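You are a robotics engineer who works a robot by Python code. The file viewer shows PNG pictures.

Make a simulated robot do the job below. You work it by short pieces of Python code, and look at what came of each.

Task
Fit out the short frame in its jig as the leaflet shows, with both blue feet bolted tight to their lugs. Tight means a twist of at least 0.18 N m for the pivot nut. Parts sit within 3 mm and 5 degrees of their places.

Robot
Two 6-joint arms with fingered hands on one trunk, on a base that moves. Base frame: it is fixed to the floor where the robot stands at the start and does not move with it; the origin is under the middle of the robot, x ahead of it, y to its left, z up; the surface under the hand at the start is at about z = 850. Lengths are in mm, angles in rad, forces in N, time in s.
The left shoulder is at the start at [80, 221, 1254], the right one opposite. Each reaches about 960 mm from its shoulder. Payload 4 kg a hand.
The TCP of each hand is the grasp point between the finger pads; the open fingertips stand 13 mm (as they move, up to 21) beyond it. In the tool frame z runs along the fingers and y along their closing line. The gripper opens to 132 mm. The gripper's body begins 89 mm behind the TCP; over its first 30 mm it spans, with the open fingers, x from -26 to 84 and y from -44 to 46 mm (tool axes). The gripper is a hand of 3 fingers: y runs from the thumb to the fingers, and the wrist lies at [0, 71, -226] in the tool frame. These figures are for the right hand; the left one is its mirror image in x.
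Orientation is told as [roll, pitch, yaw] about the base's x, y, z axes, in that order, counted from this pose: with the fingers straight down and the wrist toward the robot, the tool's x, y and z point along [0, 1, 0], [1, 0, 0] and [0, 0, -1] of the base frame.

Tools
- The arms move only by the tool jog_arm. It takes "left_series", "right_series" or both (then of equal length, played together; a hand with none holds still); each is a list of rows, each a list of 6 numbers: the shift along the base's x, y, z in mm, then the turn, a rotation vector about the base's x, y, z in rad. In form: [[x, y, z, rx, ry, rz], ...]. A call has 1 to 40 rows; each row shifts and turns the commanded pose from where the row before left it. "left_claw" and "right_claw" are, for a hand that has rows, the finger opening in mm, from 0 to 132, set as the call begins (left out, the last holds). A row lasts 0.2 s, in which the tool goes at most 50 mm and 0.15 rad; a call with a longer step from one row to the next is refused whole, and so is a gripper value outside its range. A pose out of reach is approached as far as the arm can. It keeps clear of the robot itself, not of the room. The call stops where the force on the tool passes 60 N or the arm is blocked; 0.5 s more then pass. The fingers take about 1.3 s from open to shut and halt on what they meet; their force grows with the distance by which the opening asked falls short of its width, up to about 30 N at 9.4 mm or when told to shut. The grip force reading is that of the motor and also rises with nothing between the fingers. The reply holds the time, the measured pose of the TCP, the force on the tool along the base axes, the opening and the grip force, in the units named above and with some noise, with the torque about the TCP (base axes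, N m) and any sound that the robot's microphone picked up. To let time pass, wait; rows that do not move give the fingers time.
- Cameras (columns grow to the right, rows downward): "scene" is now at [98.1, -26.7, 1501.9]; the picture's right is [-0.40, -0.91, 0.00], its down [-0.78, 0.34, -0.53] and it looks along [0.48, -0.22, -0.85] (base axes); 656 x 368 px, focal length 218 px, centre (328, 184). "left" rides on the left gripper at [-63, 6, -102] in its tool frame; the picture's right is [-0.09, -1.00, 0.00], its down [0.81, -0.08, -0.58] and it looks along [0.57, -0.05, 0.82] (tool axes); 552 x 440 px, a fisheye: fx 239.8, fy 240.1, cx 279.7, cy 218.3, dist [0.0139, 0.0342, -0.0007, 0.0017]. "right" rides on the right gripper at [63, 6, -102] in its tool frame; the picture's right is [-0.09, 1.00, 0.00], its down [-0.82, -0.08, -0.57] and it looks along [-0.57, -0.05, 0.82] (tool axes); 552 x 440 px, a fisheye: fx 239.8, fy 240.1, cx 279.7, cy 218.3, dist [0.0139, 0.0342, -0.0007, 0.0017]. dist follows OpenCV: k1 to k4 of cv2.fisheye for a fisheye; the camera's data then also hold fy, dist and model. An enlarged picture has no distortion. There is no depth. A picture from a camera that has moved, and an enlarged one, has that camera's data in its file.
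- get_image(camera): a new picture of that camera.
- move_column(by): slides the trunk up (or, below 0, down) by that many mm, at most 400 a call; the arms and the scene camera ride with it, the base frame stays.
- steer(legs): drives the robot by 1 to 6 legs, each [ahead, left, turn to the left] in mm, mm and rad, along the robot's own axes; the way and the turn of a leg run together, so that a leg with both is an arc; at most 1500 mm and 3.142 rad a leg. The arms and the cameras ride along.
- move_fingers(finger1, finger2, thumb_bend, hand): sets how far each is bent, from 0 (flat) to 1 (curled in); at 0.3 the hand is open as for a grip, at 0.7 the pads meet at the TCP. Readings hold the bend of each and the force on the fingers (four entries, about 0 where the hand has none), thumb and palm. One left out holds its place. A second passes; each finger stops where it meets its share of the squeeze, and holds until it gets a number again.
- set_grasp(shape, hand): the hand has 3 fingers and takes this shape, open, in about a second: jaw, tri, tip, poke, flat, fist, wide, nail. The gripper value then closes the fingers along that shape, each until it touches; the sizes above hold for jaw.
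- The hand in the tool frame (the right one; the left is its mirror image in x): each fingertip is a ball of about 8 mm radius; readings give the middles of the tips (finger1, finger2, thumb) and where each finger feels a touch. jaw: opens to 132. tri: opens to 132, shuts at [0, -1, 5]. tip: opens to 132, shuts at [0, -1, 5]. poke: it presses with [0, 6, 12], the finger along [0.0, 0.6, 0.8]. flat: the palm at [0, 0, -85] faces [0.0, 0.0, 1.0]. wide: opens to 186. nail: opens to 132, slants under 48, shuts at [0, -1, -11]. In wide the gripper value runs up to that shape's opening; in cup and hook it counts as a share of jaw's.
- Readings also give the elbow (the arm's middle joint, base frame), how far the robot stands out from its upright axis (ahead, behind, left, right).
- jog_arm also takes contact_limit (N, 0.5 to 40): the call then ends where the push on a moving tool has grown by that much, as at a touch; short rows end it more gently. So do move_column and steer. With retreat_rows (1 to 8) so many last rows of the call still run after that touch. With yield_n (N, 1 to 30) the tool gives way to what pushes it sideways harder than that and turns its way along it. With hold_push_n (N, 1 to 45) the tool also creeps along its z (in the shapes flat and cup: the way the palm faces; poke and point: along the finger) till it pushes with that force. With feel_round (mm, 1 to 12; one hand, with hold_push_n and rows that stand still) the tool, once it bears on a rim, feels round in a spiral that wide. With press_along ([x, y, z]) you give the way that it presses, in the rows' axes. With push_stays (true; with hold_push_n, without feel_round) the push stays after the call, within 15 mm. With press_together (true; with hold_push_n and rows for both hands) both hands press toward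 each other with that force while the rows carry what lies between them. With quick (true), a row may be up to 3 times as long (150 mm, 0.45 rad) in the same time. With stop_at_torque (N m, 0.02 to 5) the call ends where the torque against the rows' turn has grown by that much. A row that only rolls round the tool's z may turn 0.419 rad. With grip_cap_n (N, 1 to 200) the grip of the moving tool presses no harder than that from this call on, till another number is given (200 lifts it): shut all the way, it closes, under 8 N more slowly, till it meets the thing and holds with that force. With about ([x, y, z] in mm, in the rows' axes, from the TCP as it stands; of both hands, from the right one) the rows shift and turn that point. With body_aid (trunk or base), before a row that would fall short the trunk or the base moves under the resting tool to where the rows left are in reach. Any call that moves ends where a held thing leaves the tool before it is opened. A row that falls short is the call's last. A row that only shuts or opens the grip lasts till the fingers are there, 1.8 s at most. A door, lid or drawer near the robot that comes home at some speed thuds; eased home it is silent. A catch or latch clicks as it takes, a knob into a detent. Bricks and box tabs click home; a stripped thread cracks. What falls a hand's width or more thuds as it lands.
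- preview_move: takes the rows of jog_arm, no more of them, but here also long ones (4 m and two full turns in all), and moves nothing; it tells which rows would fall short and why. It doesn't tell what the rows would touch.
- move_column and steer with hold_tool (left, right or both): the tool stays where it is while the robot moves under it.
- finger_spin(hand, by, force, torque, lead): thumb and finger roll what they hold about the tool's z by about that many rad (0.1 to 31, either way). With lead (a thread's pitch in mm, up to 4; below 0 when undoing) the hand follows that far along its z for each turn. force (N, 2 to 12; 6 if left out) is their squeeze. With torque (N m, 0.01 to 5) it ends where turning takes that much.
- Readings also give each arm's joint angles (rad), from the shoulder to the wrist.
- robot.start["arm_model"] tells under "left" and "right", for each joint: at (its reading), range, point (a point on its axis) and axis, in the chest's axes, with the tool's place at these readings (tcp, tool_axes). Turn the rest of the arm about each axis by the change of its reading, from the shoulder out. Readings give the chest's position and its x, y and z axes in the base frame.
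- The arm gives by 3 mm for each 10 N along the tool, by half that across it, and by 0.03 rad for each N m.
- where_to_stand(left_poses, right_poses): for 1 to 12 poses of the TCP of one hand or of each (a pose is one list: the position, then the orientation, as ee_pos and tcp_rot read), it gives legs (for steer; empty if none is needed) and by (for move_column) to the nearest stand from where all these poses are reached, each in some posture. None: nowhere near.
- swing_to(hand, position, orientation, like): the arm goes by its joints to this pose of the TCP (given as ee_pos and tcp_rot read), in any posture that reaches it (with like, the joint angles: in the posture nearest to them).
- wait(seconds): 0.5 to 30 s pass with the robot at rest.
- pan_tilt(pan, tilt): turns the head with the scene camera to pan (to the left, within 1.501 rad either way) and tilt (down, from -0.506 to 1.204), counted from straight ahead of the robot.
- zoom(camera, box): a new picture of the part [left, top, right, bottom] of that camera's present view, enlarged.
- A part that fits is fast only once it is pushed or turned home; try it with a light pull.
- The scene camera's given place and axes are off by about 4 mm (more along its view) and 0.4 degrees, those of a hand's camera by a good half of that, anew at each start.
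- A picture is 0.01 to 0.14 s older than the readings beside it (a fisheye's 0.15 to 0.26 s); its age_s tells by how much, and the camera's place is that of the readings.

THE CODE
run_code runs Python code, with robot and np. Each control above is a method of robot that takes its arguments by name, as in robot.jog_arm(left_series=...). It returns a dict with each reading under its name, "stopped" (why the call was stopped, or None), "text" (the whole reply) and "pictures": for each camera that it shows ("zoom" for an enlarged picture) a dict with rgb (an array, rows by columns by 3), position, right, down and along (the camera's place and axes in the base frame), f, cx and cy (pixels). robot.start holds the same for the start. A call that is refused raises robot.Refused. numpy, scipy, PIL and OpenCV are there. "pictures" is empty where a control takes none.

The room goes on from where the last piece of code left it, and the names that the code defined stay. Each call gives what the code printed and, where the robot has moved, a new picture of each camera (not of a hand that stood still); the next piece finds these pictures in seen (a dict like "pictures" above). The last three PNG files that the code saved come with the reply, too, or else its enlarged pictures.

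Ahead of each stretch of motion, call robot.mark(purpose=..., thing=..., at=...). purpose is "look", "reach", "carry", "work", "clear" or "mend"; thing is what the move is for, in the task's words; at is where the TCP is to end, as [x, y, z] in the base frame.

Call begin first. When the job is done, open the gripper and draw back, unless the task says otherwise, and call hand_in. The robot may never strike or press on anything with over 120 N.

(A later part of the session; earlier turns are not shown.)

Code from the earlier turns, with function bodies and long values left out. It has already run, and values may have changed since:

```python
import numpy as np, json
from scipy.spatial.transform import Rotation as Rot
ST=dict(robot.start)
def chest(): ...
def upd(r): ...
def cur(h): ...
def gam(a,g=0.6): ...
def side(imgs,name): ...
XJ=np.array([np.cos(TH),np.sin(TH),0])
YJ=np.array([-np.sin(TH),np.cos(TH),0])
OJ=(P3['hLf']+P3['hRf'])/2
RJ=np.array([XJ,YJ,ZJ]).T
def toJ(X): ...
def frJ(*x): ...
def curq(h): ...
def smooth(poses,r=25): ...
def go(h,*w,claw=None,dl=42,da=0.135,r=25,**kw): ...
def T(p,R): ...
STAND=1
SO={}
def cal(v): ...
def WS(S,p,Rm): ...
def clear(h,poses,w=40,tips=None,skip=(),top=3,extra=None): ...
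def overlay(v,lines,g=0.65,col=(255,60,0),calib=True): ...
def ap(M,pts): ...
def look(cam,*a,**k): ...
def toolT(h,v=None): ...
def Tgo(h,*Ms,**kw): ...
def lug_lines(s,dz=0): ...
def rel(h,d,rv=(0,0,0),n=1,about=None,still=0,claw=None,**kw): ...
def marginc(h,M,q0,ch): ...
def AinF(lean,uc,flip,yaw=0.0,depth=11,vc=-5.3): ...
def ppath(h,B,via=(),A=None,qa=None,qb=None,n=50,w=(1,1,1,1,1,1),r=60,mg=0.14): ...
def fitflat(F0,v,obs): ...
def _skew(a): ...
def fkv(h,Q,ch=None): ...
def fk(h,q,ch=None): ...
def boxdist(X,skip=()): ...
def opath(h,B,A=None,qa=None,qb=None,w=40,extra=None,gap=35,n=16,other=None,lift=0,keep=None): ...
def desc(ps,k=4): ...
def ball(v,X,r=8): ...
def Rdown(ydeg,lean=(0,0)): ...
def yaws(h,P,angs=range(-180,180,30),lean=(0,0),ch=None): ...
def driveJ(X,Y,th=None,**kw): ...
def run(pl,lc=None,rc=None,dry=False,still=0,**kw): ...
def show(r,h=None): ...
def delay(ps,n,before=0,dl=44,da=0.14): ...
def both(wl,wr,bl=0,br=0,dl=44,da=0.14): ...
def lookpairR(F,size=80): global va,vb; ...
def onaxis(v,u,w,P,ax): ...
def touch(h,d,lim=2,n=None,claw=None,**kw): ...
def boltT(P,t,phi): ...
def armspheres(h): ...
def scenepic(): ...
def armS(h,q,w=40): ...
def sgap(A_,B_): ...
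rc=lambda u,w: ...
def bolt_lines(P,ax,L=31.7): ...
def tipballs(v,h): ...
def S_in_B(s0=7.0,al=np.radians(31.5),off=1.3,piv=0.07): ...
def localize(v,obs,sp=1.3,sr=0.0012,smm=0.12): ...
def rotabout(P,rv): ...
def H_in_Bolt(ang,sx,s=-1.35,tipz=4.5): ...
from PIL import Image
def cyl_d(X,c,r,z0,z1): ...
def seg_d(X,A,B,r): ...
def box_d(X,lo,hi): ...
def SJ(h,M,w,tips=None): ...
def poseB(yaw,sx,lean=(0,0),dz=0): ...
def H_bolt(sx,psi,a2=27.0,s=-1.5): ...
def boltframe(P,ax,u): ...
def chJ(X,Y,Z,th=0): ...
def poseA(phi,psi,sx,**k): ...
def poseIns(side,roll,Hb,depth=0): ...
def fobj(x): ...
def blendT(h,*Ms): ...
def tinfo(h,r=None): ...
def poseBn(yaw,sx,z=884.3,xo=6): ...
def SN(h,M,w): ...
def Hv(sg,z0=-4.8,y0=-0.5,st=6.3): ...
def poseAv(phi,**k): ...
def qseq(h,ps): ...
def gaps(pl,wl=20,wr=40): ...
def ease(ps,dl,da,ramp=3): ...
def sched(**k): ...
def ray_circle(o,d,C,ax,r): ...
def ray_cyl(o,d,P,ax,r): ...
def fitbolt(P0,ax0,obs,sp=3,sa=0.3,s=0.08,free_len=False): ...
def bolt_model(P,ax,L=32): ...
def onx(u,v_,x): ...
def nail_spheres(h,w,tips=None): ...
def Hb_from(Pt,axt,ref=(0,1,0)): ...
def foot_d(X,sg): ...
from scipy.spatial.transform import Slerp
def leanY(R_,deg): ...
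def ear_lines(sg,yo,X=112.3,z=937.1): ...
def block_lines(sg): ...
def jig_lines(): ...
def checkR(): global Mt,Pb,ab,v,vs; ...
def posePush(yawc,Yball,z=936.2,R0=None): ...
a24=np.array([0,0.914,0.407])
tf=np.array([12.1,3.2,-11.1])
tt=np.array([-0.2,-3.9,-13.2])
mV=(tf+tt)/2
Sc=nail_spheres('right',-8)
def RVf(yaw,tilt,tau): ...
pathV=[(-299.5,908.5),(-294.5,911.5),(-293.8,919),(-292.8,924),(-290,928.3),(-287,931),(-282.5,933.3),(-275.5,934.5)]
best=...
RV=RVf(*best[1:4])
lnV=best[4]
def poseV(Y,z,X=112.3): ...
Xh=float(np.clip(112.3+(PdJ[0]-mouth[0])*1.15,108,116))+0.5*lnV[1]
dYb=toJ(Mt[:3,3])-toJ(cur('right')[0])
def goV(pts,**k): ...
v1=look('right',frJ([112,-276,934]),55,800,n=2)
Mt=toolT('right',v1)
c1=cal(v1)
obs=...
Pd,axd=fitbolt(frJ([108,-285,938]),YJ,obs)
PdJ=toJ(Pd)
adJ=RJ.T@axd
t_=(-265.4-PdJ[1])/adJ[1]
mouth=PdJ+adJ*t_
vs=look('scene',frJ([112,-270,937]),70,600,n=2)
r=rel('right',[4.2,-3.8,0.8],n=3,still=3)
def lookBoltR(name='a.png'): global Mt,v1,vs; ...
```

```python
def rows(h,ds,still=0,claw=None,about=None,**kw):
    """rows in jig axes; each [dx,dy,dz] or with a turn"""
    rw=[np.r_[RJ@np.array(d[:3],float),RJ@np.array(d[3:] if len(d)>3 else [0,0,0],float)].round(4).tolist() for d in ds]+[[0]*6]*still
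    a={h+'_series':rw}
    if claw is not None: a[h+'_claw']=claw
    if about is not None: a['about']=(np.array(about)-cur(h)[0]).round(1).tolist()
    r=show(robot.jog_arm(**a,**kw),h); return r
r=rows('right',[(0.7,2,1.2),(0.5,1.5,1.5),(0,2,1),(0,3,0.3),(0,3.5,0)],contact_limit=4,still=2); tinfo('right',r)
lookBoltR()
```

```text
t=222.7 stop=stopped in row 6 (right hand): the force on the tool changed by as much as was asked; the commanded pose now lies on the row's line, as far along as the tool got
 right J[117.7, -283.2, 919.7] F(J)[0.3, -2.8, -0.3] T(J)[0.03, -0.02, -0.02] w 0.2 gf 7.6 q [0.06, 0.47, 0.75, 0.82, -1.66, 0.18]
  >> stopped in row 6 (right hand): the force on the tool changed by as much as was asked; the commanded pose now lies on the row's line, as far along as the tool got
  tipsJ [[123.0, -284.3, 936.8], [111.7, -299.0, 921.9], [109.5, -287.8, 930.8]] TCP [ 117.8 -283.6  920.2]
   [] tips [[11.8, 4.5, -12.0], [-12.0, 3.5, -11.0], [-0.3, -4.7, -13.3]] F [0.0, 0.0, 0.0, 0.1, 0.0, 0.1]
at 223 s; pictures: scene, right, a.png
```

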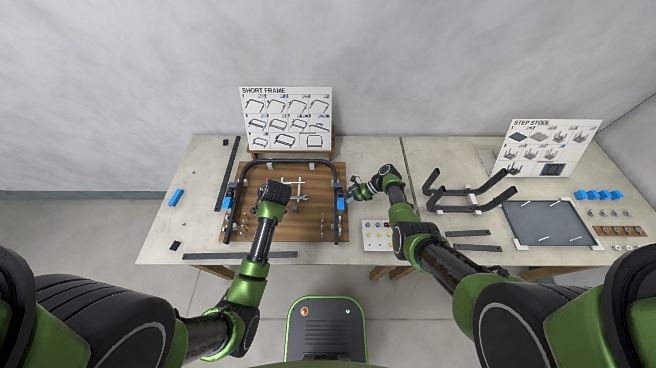

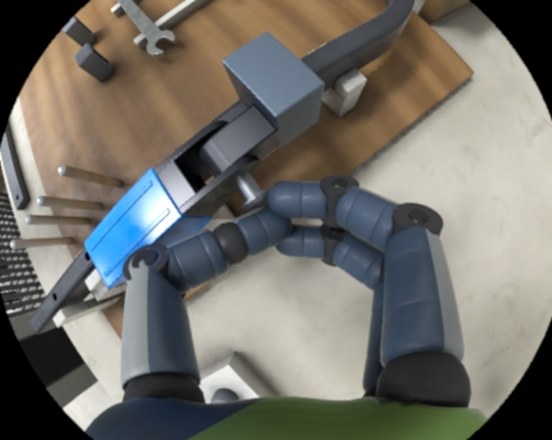

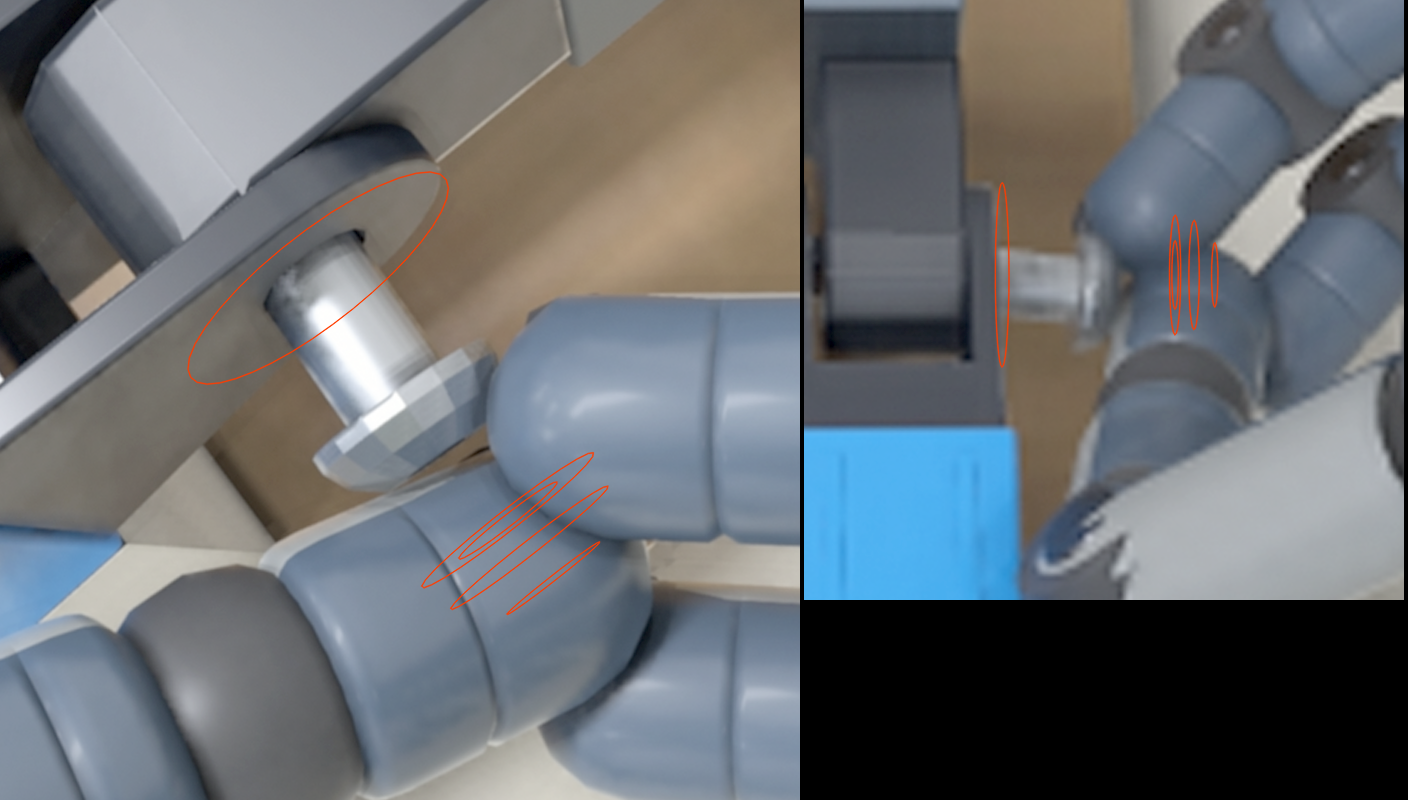

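```python
print(r['text'][:700])
va=look('right',frJ([108,-248,940]),50,700,n=3); vl=look('left',frJ([112,-240,937]),50,600,n=4); vs=look('scene',frJ([85,-262,940]),130,700,n=3)
side([gam(va['rgb'],0.5),gam(vl['rgb'],0.4)],'a.png'); Image.fromarray(gam(vs['rgb'],0.6)).save('b.png')
Mt=toolT('right'); W=WS(Sc,Mt[:3,3],Mt[:3,:3]); X=(W[:,:3]-OJ)@RJ; d=foot_d(X,-1)-W[:,3]; print(d[28:42].round(1), X[33].round(),X[38].round())
```

```text
time_s: 222.7
left_ee_pos: [437.2, -228.4, 1020.8]
left_tcp_rot: [0.002, -0.004, -2.498]
left_contact_force: [0.5, 0.0, 0.1]
left_torque: [-0.04, -0.01, 0.01]
left_width: 0.0
left_finger_force: 4.5
left_shape: nail
left_bend: [0.74, 0.76, 0.59]
left_finger forces: [5.8, 0.1, 0.0, 0.1, 4.5, 0.0]
left_fingertips: [[-11.6, 8.8, -9.5], [11.8, 4.5, -11.7], [-0.4, -9.2, -11.5]]
left_touch: [[-7.6, 4.0, -5.2], -, [-3.5, -4.2, -5.4]]
left_joint angles: [-0.206, -0.065, 0.0, 1.89, -0.572, -1.422, -2.18]
left_elbow: [58.1, -151.6, 1198.5]
right_ee_pos: [521.9, -538.6, 919.7]
right_tcp_rot: [0.638, 0.013, -0.732]
right_contact_force: [-0.1, -2.8, -0.3]
right_torque: [0.03, -0.02, -0.02]
right_width: 0.
[11.3 10.8 10.3  9.8  9.3  8.6  7.6  6.5  5.5  5.1  4.5 15.2 26.2 37.2] [  92. -285.  942.] [  64. -282.  959.]
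at 223 s; pictures: a.png, b.png
```

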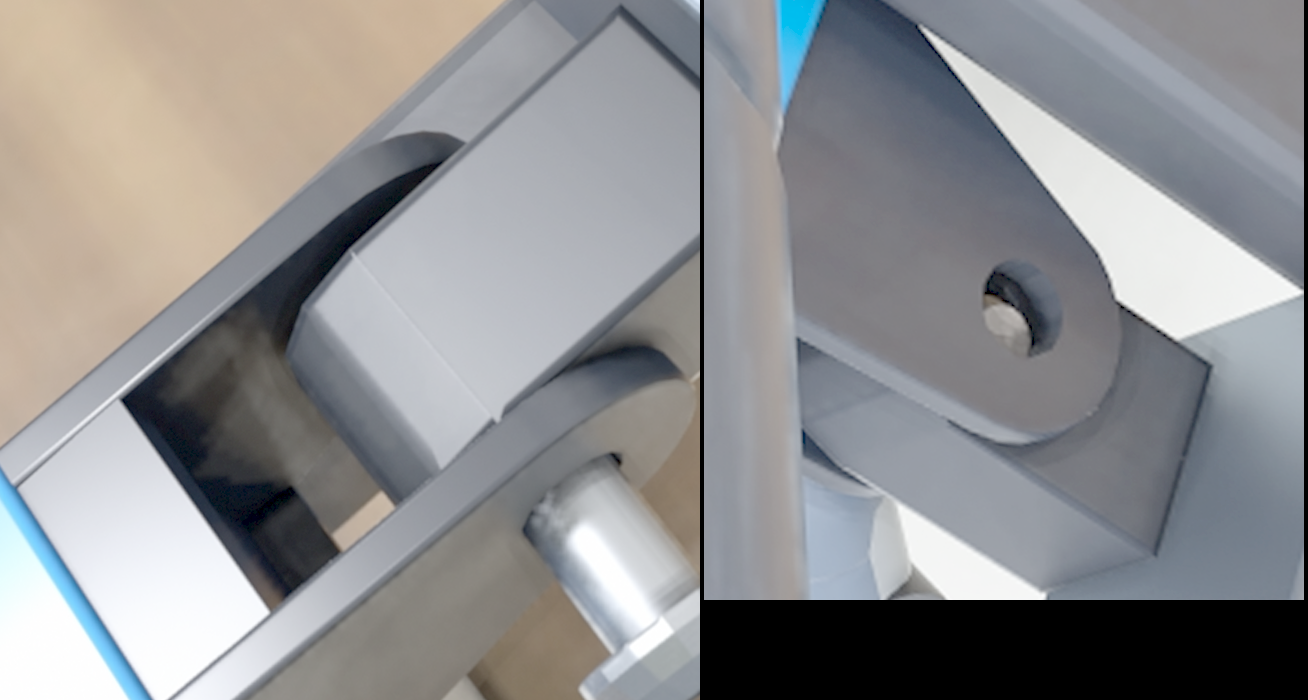

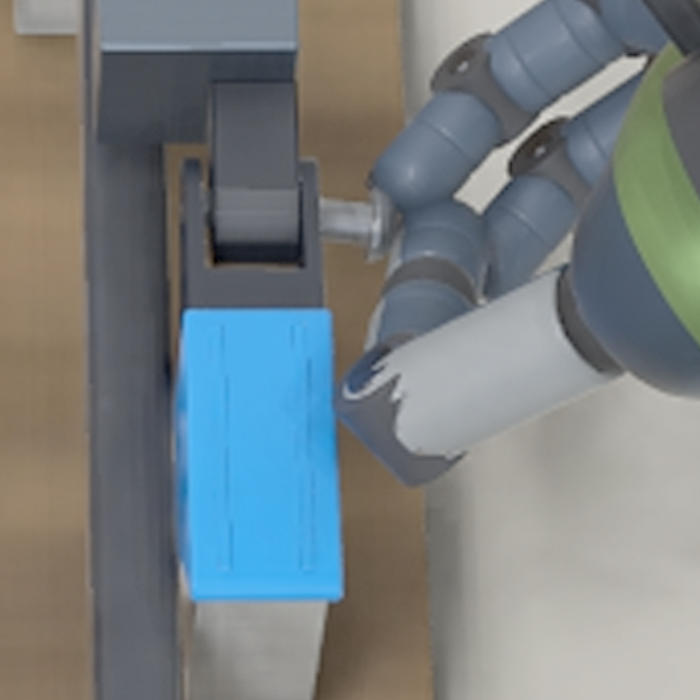

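```python
Mt=toolT('right'); ball_=cur('right')[0]+Mt[:3,:3]@[11.8,4.5,-11.6]
r=rows('right',[(-2,-3.5,0,0,0,0.1),(-3.5,-1,0,0,0,0.14),(-3.5,0,0,0,0,0.14),(-1.5,1,0,0,0,0.08)],about=ball_); tinfo('right',r)
r=rows('right',[(0,3,0)]*5,contact_limit=4,still=1); tinfo('right',r)
r=robot.wait(seconds=0.5); upd(r)
v1=look('right',frJ([112,-262,937]),60,700,n=2); vl=look('left',frJ([112,-240,937]),50,600,n=4); vs=look('scene',frJ([100,-255,940]),100,600,n=3)
side([gam(v1['rgb'],0.55),gam(vl['rgb'],0.45),gam(vs['rgb'],0.6)],'a.png')
```

```text
t=224.1 stop=None
 right J[111.9, -289.7, 920.7] F(J)[-0.3, 0.1, 0.2] T(J)[0.03, 0.01, 0.01] w 0.2 gf 8.3 q [0.06, 0.77, 0.17, 0.66, -1.62, -0.18]
  >> right hand out of reach, approached as far as the arm can: row 3 (row 3: the arm is stretched; short by 2.0 mm and 0.105 rad)
  tipsJ [[117.3, -289.0, 937.3], [110.2, -306.2, 922.3], [105.1, -296.0, 931.2]] TCP [ 112.1 -289.7  920.7]
   [] tips [[11.8, 4.5, -12.0], [-12.0, 3.5, -11.0], [-0.3, -4.7, -13.3]] F [0.1, 0.0, 0.0, 0.1, 0.1, 0.0]
t=225.8 stop=stopped in row 3 (right hand): the force on the tool changed by as much as was asked; the commanded pose now lies on the row's line, as far along as the tool got
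 right J[112.2, -285.4, 920.1] F(J)[3.2, -0.5, -0.7] T(J)[0.0, -0.01, 0.01] w 0.2 gf 7.6 q [0.06, 0.74, 0.25, 0.67, -1.66, -0.14]
  >> stopped in row 3 (right hand): the force on the tool changed by as much as was asked; the commanded pose now lies on the row's line, as far along as the tool got
  tipsJ [[117.7, -284.9, 937.0], [110.4, -301.7, 921.7], [106.8, -291.9, 931.1]] TCP [ 112.4 -285.6  920.4]
   [] tips [[11.8, 4.5, -12.0], [-12.0, 3.3, -10.6], [0.1, -3.5, -13.2]] F [0.1, 0.1, 0.0, 0.1, 0.0, 0.1]
at 231 s; pictures: scene, right, a.png
```

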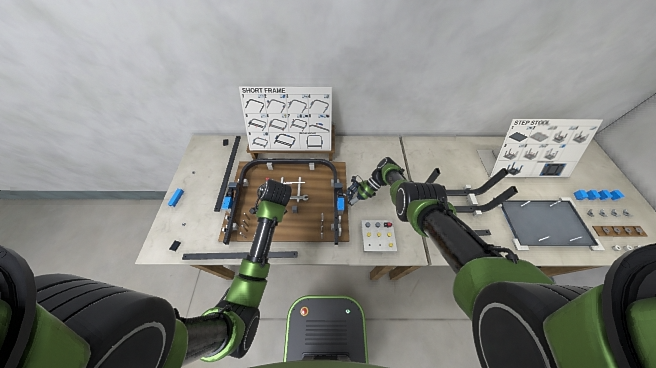

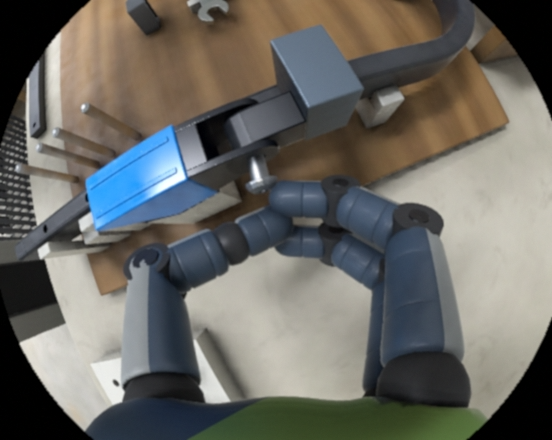

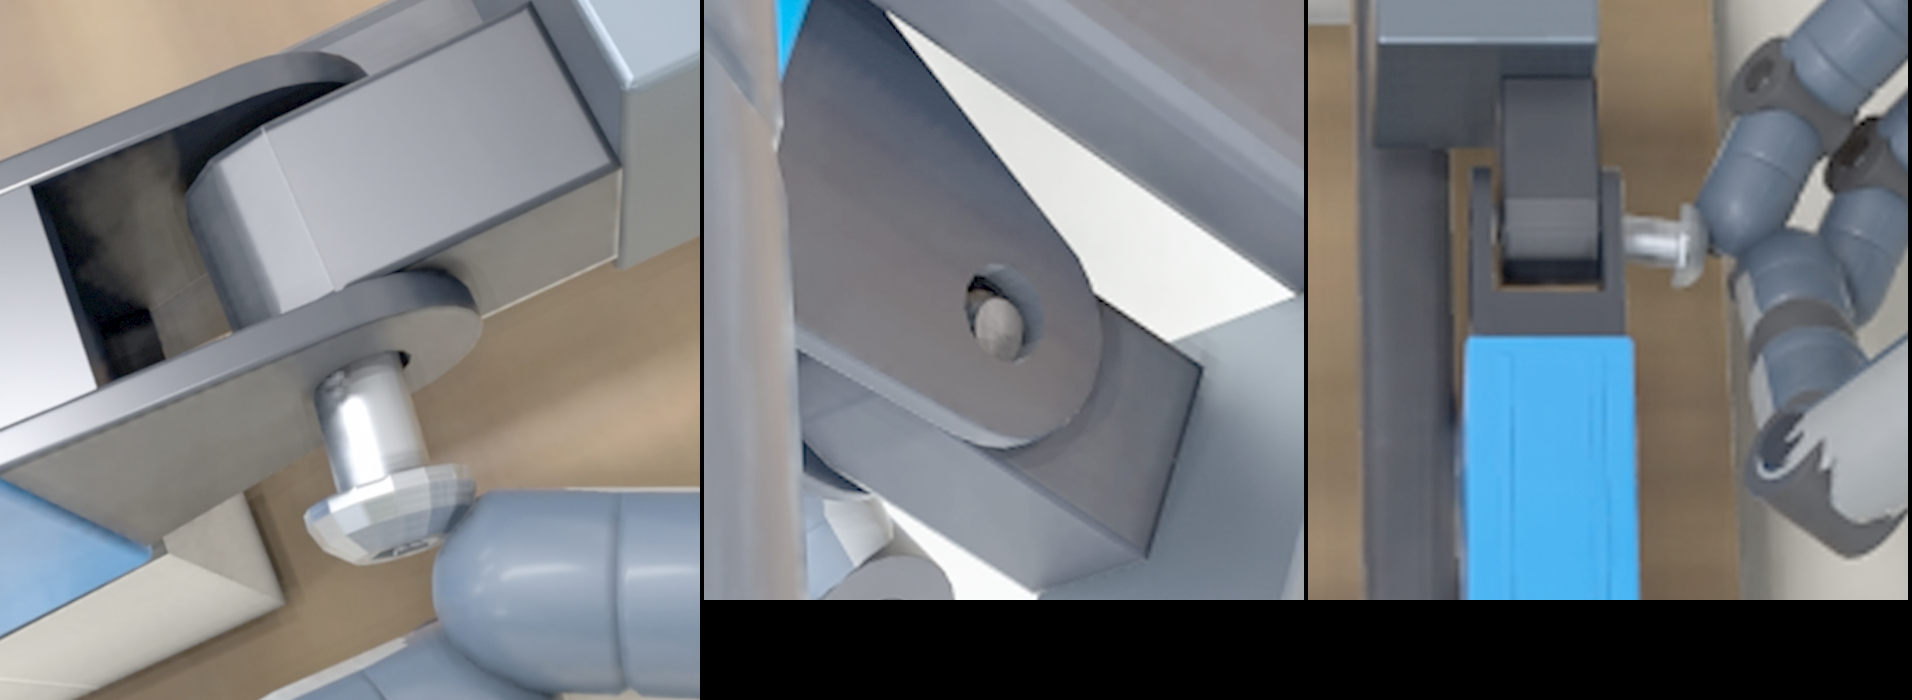

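```python
def bestm(h,M,ch,seeds=None):
    seeds=seeds or [[0,0.5,0,1.3,a,-1.3,b] for a in(-1.5,0,1.5) for b in(-2,0,2)]
    c=[marginc(h,M,s_,ch) for s_ in seeds]; c=[k for k in c if k[1][5]<0] or [(-9,None)]
    return max(c,key=lambda k:k[0])
def poseAx(P,zdir,roll):
    """tool z along zdir (jig), tool y at 'roll' degrees from +X toward +Z"""
    r=np.radians(roll); z=np.array(zdir,float); z/=np.linalg.norm(z); y=np.array([np.cos(r),0,np.sin(r)]); y-=z*(y@z); y/=np.linalg.norm(y)
    return T(frJ(P),RJ@np.array([np.cross(y,z),y,z]).T)
for X in(-430,-360):
  for Y in(60,120,180):
    for Z in(1400,1480):
        ch=chJ(X,Y,Z)
        print(X,Y,Z,'L bolt',[bestm('left',poseAx([112,300,937],[0,-1,0],ro),ch)[0] for ro in(0,45,90,135)],'R nut',[bestm('right',poseAx([112,232,937],[0,1,-0.15],ro),ch)[0] for ro in(0,25,155,180)])
```

```text
-430 60 1400 L bolt [-4.44, -0.43, 0.13, 0.44] R nut [0.11, 0.18, 0.61, -0.27]
-430 60 1480 L bolt [-3.4, -1.13, 0.34, 0.17] R nut [-1.23, -0.49, 0.32, 0.49]
-430 120 1400 L bolt [-3.91, -1.05, 0.18, 0.52] R nut [-0.06, 0.07, 0.56, -0.34]
-430 120 1480 L bolt [-2.7, -0.55, 0.38, 0.27] R nut [-0.86, -0.1, 0.27, 0.36]
-430 180 1400 L bolt [-3.27, -1.51, 0.25, 0.6] R nut [-1.01, -0.44, 0.52, -0.36]
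-430 180 1480 L bolt [-2.06, -0.13, 0.43, 0.35] R nut [-0.65, 0.18, 0.21, 0.3]
-360 60 1400 L bolt [-5.38, -2.14, 0.02, 0.37] R nut [0.11, 0.16, 0.44, -0.17]
-360 60 1480 L bolt [-3.13, -0.29, 0.21, 0.23] R nut [0.19, 0.29, 0.48, 0.44]
-360 120 1400 L bolt [-5.09, -3.63, 0.09, 0.48] R nut [-0.11, 0.04, 0.38, -0.41]
-360 120 1480 L bolt [-2.56, -0.71, 0.26, 0.3] R nut [0.07, 0.17, 0.36, 0.32]
-360 180 1400 L bolt [-4.64, -2.61, 0.17, 0.43] R nut [-1.37, -0.76, 0.34, -0.46]
-360 180 1480 L bolt [-1.91, -0.45, 0.34, 0.38] R nut [-0.54, 0.06, 0.26, 0.26]
at 231 s; pictures: none, as the robot has not moved
```

```python
Mt=toolT('right'); fb=np.array([11.8,4.5,-11.6]); print('ball',toJ(ap(Mt,[fb])[0]))
Rn=Rot.from_rotvec(-YJ*0.16).as_matrix()@Rot.from_rotvec(-XJ*0.16).as_matrix()@Mt[:3,:3]
def poseBall(P,R_): return T(frJ(P)-R_@fb,R_)
Mf=poseBall([112,-276,936.8],Rn); W=WS(Sc,Mf[:3,3],Mf[:3,:3]); X=(W[:,:3]-OJ)@RJ; d=foot_d(X,-1)-W[:,3]; print(d[:14].min(),d[28:42].min(),marginc('right',Mf,curq('right'),chest()))
Tgo('right',poseBall([117,-290,937],Slerp([0,1],Rot.from_matrix([Mt[:3,:3],Rn]))(0.5).as_matrix()),poseBall([111.8,-290,936.8],Rn),dl=5,r=2,still=2); tinfo('right')
v1=look('right',frJ([112,-275,937]),50,700,n=1); vs=look('scene',frJ([110,-270,937]),70,600,n=1)
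side([gam(v1['rgb'],0.55),gam(vs['rgb'],0.6)],'a.png')
```

```text
ball [ 117.7  -284.95  936.67]
0.11209660390045428 6.157820718399652 (0.3, [-0.01, 0.43, 0.0, 0.88, 0.58, -1.71, 0.07])
 right: 3 rows, ik err 0.0086, margins [1.81 0.89 0.18 2.2  0.27 2.85], end q [ 0.01  0.43  0.    0.88  0.57 -1.72  0.04], elbow zmin 1248
t=235.5 stop=None
 right J[106.6, -295.5, 920.5] F(J)[-0.7, -0.1, -0.7] T(J)[-0.04, -0.01, 0.0] w 0.2 gf 8.2 q [0.01, 0.41, 0.92, 0.57, -1.74, 0.05]
  right J [ 106.6 -295.5  920.5]  miss(J) [-2.3 -2.1  0.7] rot miss [-1. -1.  2.]
  tipsJ [[109.8, -291.4, 938.0], [105.6, -310.5, 925.2], [99.8, -298.8, 931.5]] TCP [ 107.2 -294.7  921.1]
   [] tips [[11.8, 4.5, -12.0], [-11.5, 4.2, -10.8], [0.4, -3.7, -12.9]] F [0.0, 0.0, 0.1, 0.0, 0.1, 0.0]
at 237 s; pictures: scene, right, a.png
```

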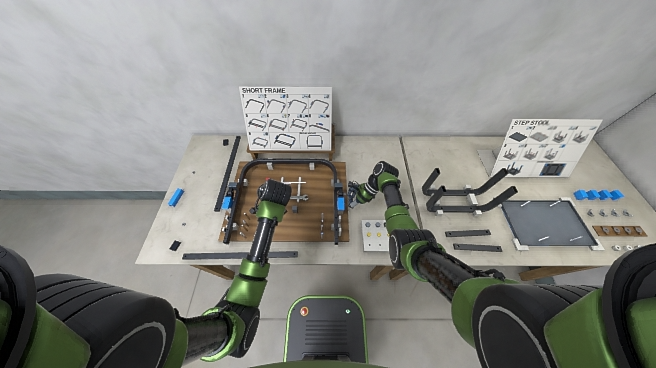

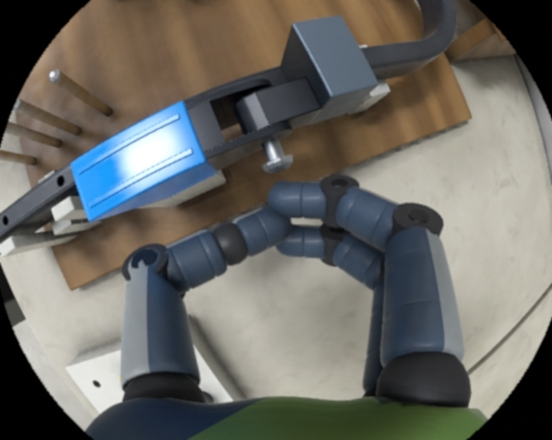

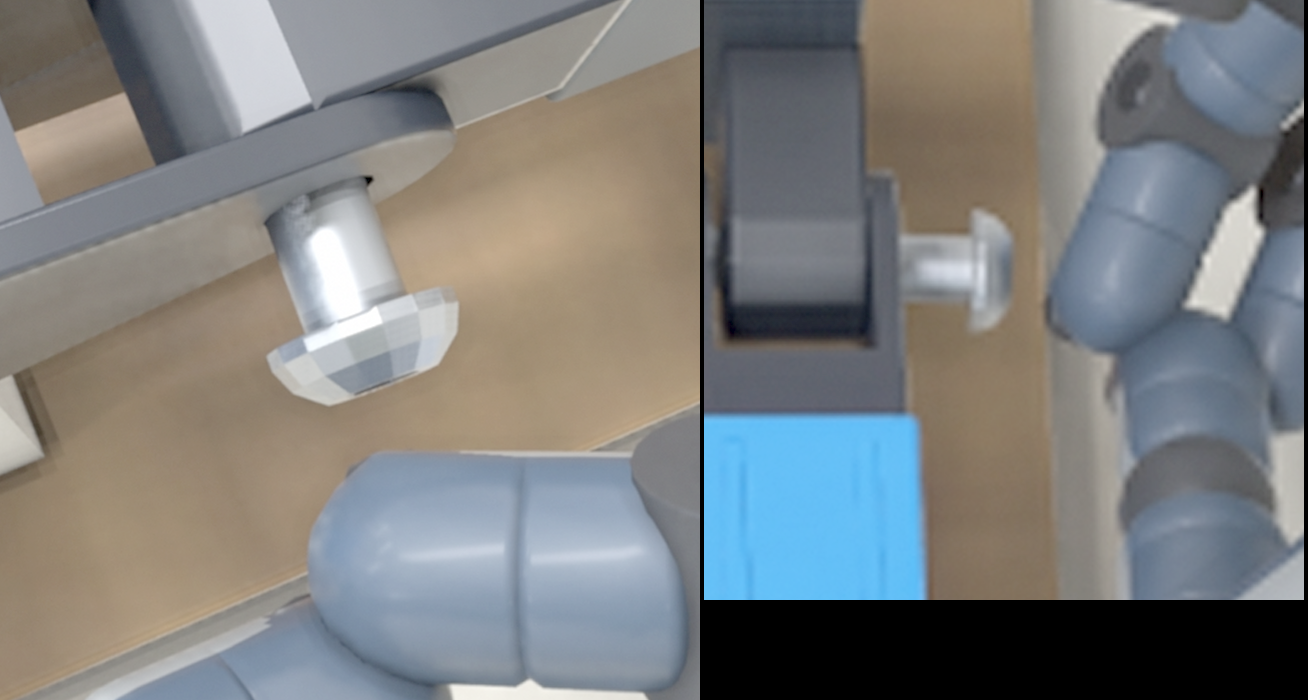

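```python
r=rows('right',[(2.3,3,-0.8)]+[(0,3,0)]*5,contact_limit=5); tinfo('right',r)
r=robot.wait(seconds=0.5); upd(r)
v1=look('right',frJ([112,-262,937]),60,700,n=1); vl=look('left',frJ([112,-240,937]),50,600,n=2); vs=look('scene',frJ([100,-255,940]),100,600,n=2)
side([gam(v1['rgb'],0.55),gam(vl['rgb'],0.45),gam(vs['rgb'],0.6)],'a.png')
```

```text
t=241.3 stop=stopped in row 6 (right hand): the force on the tool changed by as much as was asked; the commanded pose now lies on the row's line, as far along as the tool got
 right J[109.2, -280.0, 919.8] F(J)[1.2, -2.1, -0.7] T(J)[0.03, -0.01, 0.03] w 0.2 gf 7.7 q [-0.02, 0.42, 0.9, 0.58, -1.71, 0.07]
  >> stopped in row 6 (right hand): the force on the tool changed by as much as was asked; the commanded pose now lies on the row's line, as far along as the tool got
  tipsJ [[111.9, -276.4, 937.1], [107.7, -295.5, 924.4], [101.9, -283.8, 930.6]] TCP [ 109.3 -279.8  920.2]
   [] tips [[11.8, 4.5, -12.0], [-11.5, 4.2, -10.8], [0.4, -3.7, -12.9]] F [0.0, 0.0, 0.0, 0.1, 0.0, 0.0]
at 245 s; pictures: scene, right, a.png
```

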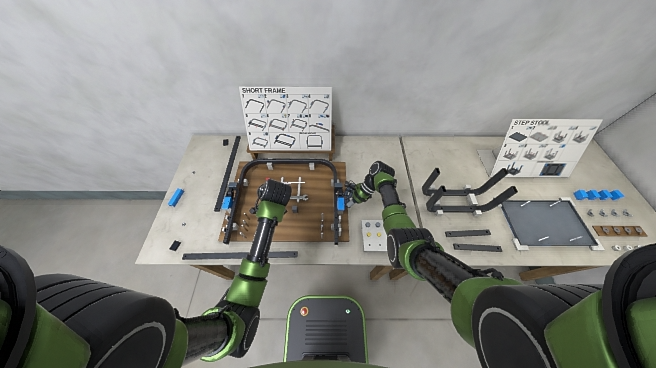

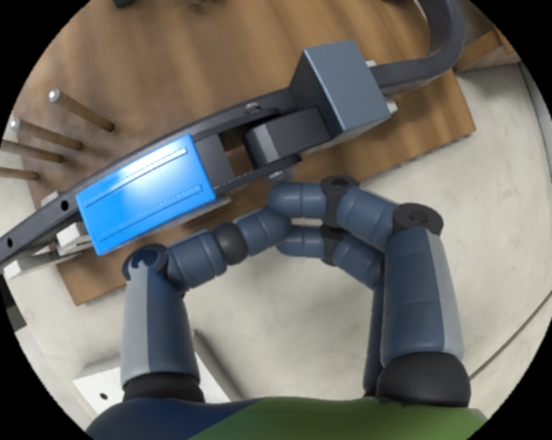

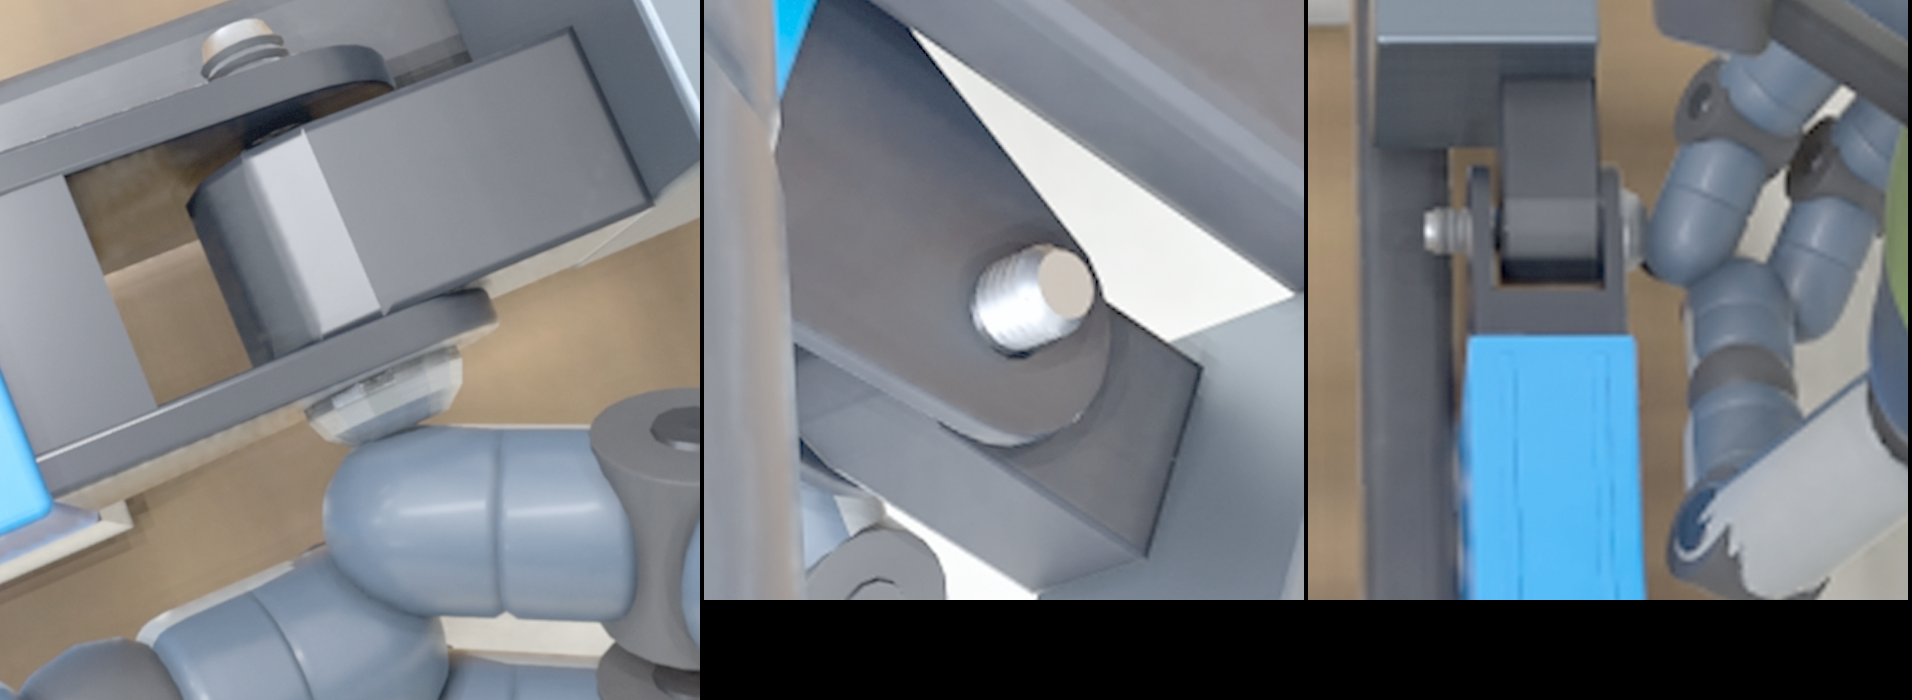

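```python
robot.mark(purpose='clear',thing='bolt in the right lug',at=frJ([40,-300,1090]).round().tolist())
pc,Rc=cur('right')
wr=ease(smooth([(pc,Rc),(pc+RJ@[0,-14,4],Rc),(frJ([85,-310,1000]),Rc),(frJ([30,-300,1090]),Rot.from_rotvec(-YJ*0.15).as_matrix()@Rc)],20),44,0.12,1)
r=run({'right':wr},rc=20)
tinfo('left',r)
Mt=toolT('left'); vB=look('left',ap(Mt,[[-6.5,-1,8]])[0],45,800,n=2)
vs=look('scene',frJ([100,-255,940]),100,500,n=1)
side([gam(vB['rgb'],0.6),gam(vs['rgb'],0.6)],'a.png')
def poseDown(P,yaw): return T(frJ(P),Rdown(yaw))
for X,Y,Z in((-380,150,1470),(-350,170,1470),(-350,170,1420),(-400,170,1470)):
    ch=chJ(X,Y,Z)
    print(X,Y,Z,'Lbolt',[bestm('left',poseAx([112,300,937],[0,-1,0],ro),ch)[0] for ro in(90,135)],'Rnut',[bestm('right',poseAx([112,232,937],[0,1,-0.15],ro),ch)[0] for ro in(25,155,180)],
      'nut2 R',[bestm('right',poseDown([-6,472,850],y),ch)[0] for y in(150,-150,-60)],'nut1 L',[bestm('left',poseDown([285,521,850],y),ch)[0] for y in(130,180,-90)])
```

```text
right: 6 rows, ik err 0.1014, margins [1.82 0.48 0.68 2.21 0.   2.7 ], end q [ 0.02  0.02  0.    1.89  0.65 -2.01  0.3 ], elbow zmin 1200
['right hand would fall short: row 4, 5, 6 (row 4: joint 5 at its end (1 is at the shoulder); short by 32.0 mm and 0.035 rad; no clear posture reaches the last pose from here; it does with the base -71.0 mm ahead and -71.0 to the left; it does with the tool turned by [0.105, -0.227, -0.035] rad about ']
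Traceback (most recent call last):
  File "code166", line 5, in <module>
    r=run({'right':wr},rc=20)
  File "code69", line 10, in run
    if bad: raise RuntimeError('move not run')
            ^^^^^^^^^^^^^^^^^^^^^^^^^^^^^^^^^^
RuntimeError: move not run
at 246 s; pictures: scene
```

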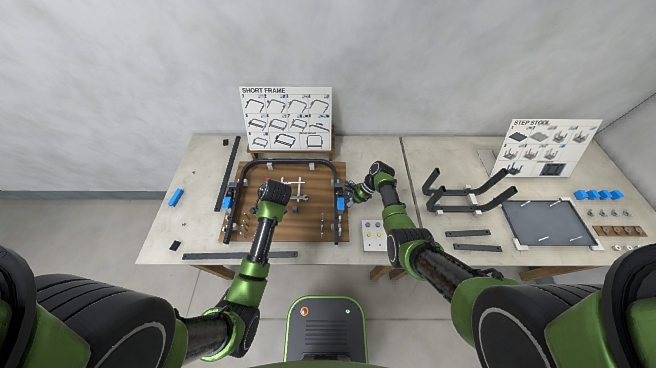

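```python
Mt=toolT('left'); vB=look('left',ap(Mt,[[-6.5,-1,8]])[0],45,800,n=2)
vs=look('scene',frJ([100,-255,940]),100,500,n=1)
side([gam(vB['rgb'],0.6),gam(vs['rgb'],0.6)],'a.png')
def poseDown(P,yaw): return T(frJ(P),Rdown(yaw))
for X,Y,Z in((-380,150,1470),(-350,170,1470),(-350,170,1420),(-400,170,1470),(-350,190,1520)):
    ch=chJ(X,Y,Z)
    print(X,Y,Z,'Lbolt',[bestm('left',poseAx([112,300,937],[0,-1,0],ro),ch)[0] for ro in(90,135)],'Rnut',[bestm('right',poseAx([112,232,937],[0,1,-0.15],ro),ch)[0] for ro in(25,155,180)],
      'nut2 R',[bestm('right',poseDown([-6,472,850],y),ch)[0] for y in(150,180,-120,-60)],'nut1 L',[bestm('left',poseDown([285,521,850],y),ch)[0] for y in(90,130,180,-90)])
```

```text
-380 150 1470 Lbolt [0.3, 0.37] Rnut [0.11, 0.34, 0.24] nut2 R [-0.65, 0.33, -0.52, 0.36] nut1 L [-0.76, 0.42, 0.26, 0.25]
-350 170 1470 Lbolt [0.29, 0.39] Rnut [0.05, 0.32, 0.22] nut2 R [0.23, 0.6, -0.32, 0.65] nut1 L [0.25, 0.69, 0.21, 0.58]
-350 170 1420 Lbolt [0.19, 0.42] Rnut [-0.29, 0.32, -0.08] nut2 R [0.4, 0.66, -0.44, 0.72] nut1 L [0.29, 0.64, 0.17, 0.51]
-400 170 1470 Lbolt [0.35, 0.39] Rnut [0.09, 0.29, 0.23] nut2 R [-0.34, 0.44, -0.55, 0.41] nut1 L [-1.12, 0.27, 0.21, -0.26]
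-350 190 1520 Lbolt [0.44, 0.26] Rnut [0.13, 0.06, 0.41] nut2 R [-0.27, 0.45, -0.34, 0.49] nut1 L [-0.57, 0.45, 0.21, 0.21]
at 250 s; pictures: a.png
```

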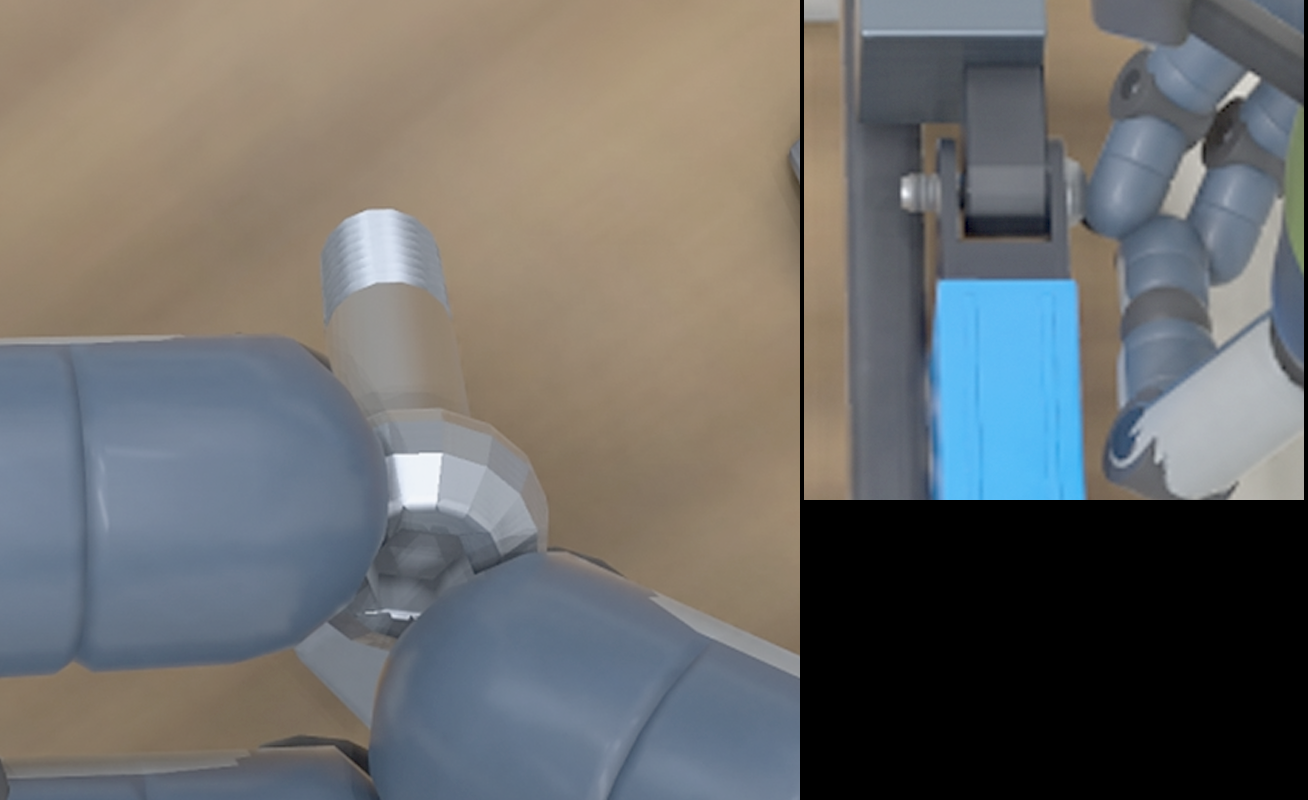

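```python
robot.mark(purpose='clear',thing='bolt in the right lug',at=frJ([-40,-300,1110]).round().tolist())
pc,Rc=cur('right'); Rt=Rdown(-40,(0.75,0.25))
p1=(pc+RJ@[0,-16,5],Rc)
wr=ease([(pc,Rc)]+opath('right',(frJ([-20,-300,1120]),Rt),A=p1,qb=np.array([0.1,-0.1,0,2.0,0.3,-1.6,0.6]),w=10),44,0.12,1)
clear('right',wr[3:],10)
r=run({'right':wr},rc=20)
robot.mark(purpose='carry',thing='bolt for the left lug',at=frJ([112,305,937]).round().tolist())
print(toJ(cur('left')[0]))
r=driveJ(-352,170); tinfo('left',r)
```

```text
clear right [('footR', (52.9, 0, 28)), ('earR', (56.8, 0, 28)), ('wedgeR', (66.9, 0, 28))]
 right: 8 rows, ik err 0.0000, margins [1.79 0.29 0.37 2.15 0.12 2.11], end q [-0.04 -0.17  0.    2.2   0.71 -1.84  0.89], elbow zmin 1197
t=254.0 stop=None
 right J[-19.5, -298.5, 1119.8] F(J)[-0.5, 0.3, 0.3] T(J)[0.03, -0.01, -0.02] w 20.9 gf 0.1 q [-0.04, -0.17, 2.2, 0.71, -1.84, 0.89]
  right J [ -19.5 -298.5 1119.8]  miss(J) [ 0.5  1.5 -0.2] rot miss [-2. -0.  2.]
[ -10.07   11.6  1020.7 ]
t=257.0 stop=None
 left J[125.0, 368.8, 1020.5] F(J)[-0.2, -0.2, -0.2] T(J)[-0.01, 0.02, 0.0] w 0.0 gf 4.5 q [-0.21, -0.06, 1.89, -0.57, -1.42, -2.18]
 right J[114.7, 58.3, 1119.8] F(J)[0.3, -0.2, -0.9] T(J)[-0.01, 0.02, 0.03] w 20.9 gf 0.0 q [-0.04, -0.17, 2.2, 0.71, -1.84, 0.89]
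chest J [-350.3  171.6 1573.6]
  tipsJ [[110.9, 371.0, 1029.9], [130.6, 357.5, 1032.1], [131.6, 375.9, 1031.9]] TCP [ 125.3  369.  1020.4]
   ['left_touch: [[-8.4, 4.5, -5.0], -, [-3.8, -4.8, -5.8]]'] tips [[-11.6, 8.8, -9.5], [11.8, 4.5, -11.7], [-0.4, -9.2, -11.5]] F [5.6, 0.0, 0.0, 0.1, 4.5, 0.1]
at 257 s; pictures: scene, right, left
```

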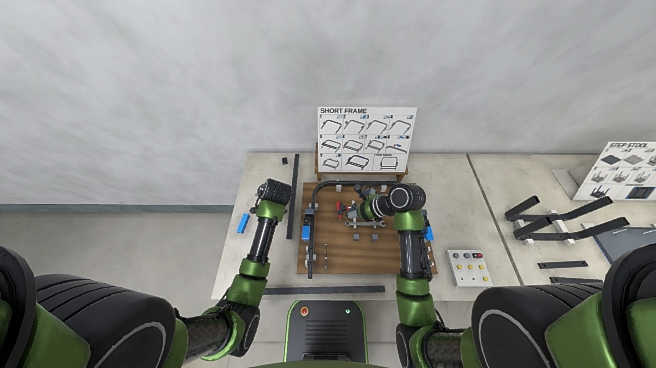

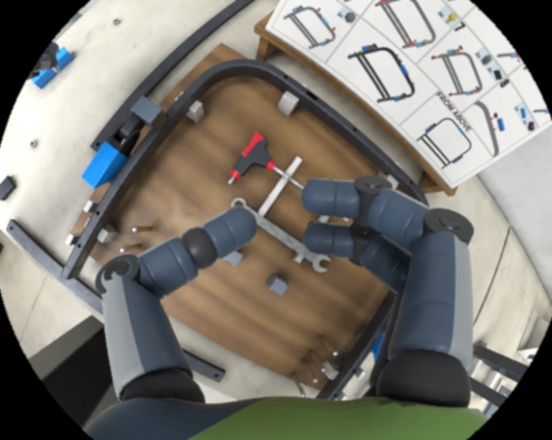

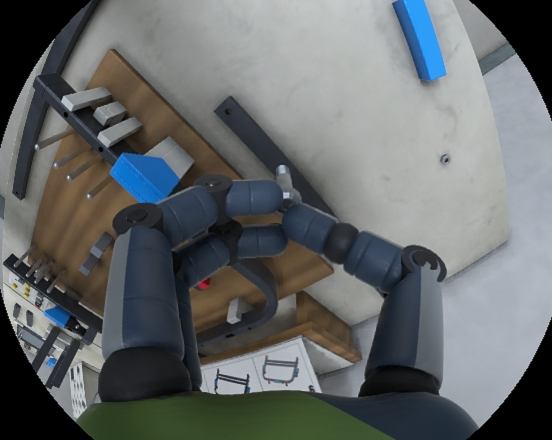

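```python
r=robot.move_column(by=-90); show(r); r=robot.wait(seconds=0.5); upd(r)
print(STAND,SO)
vs=look('scene',frJ([60,200,930]),420,900,n=2)
Mt=toolT('left'); vB=look('left',ap(Mt,[[-6.5,-1,8]])[0],40,900,n=3)
Image.fromarray(overlay(vs,jig_lines()+ear_lines(1,266.5)[:1])).save('a.png'); Image.fromarray(gam(vB['rgb'],0.6)).save('b.png')
```

```text
t=258.5 stop=None
 left J[125.0, 367.4, 930.9] F(J)[0.2, 0.0, -0.9] T(J)[-0.04, 0.0, 0.02] w 0.0 gf 5.1 q [-0.21, -0.06, 1.89, -0.57, -1.42, -2.18]
 right J[114.4, 58.5, 1031.1] F(J)[0.1, 0.7, 1.0] T(J)[0.01, 0.02, -0.02] w 20.9 gf 0.0 q [-0.04, -0.17, 2.21, 0.71, -1.84, 0.9]
1 {0: array([0.45, 0.27, 0.  ]), 1: array([0., 0., 0.])}
at 259 s; pictures: scene, right, left, a.png, b.png
```

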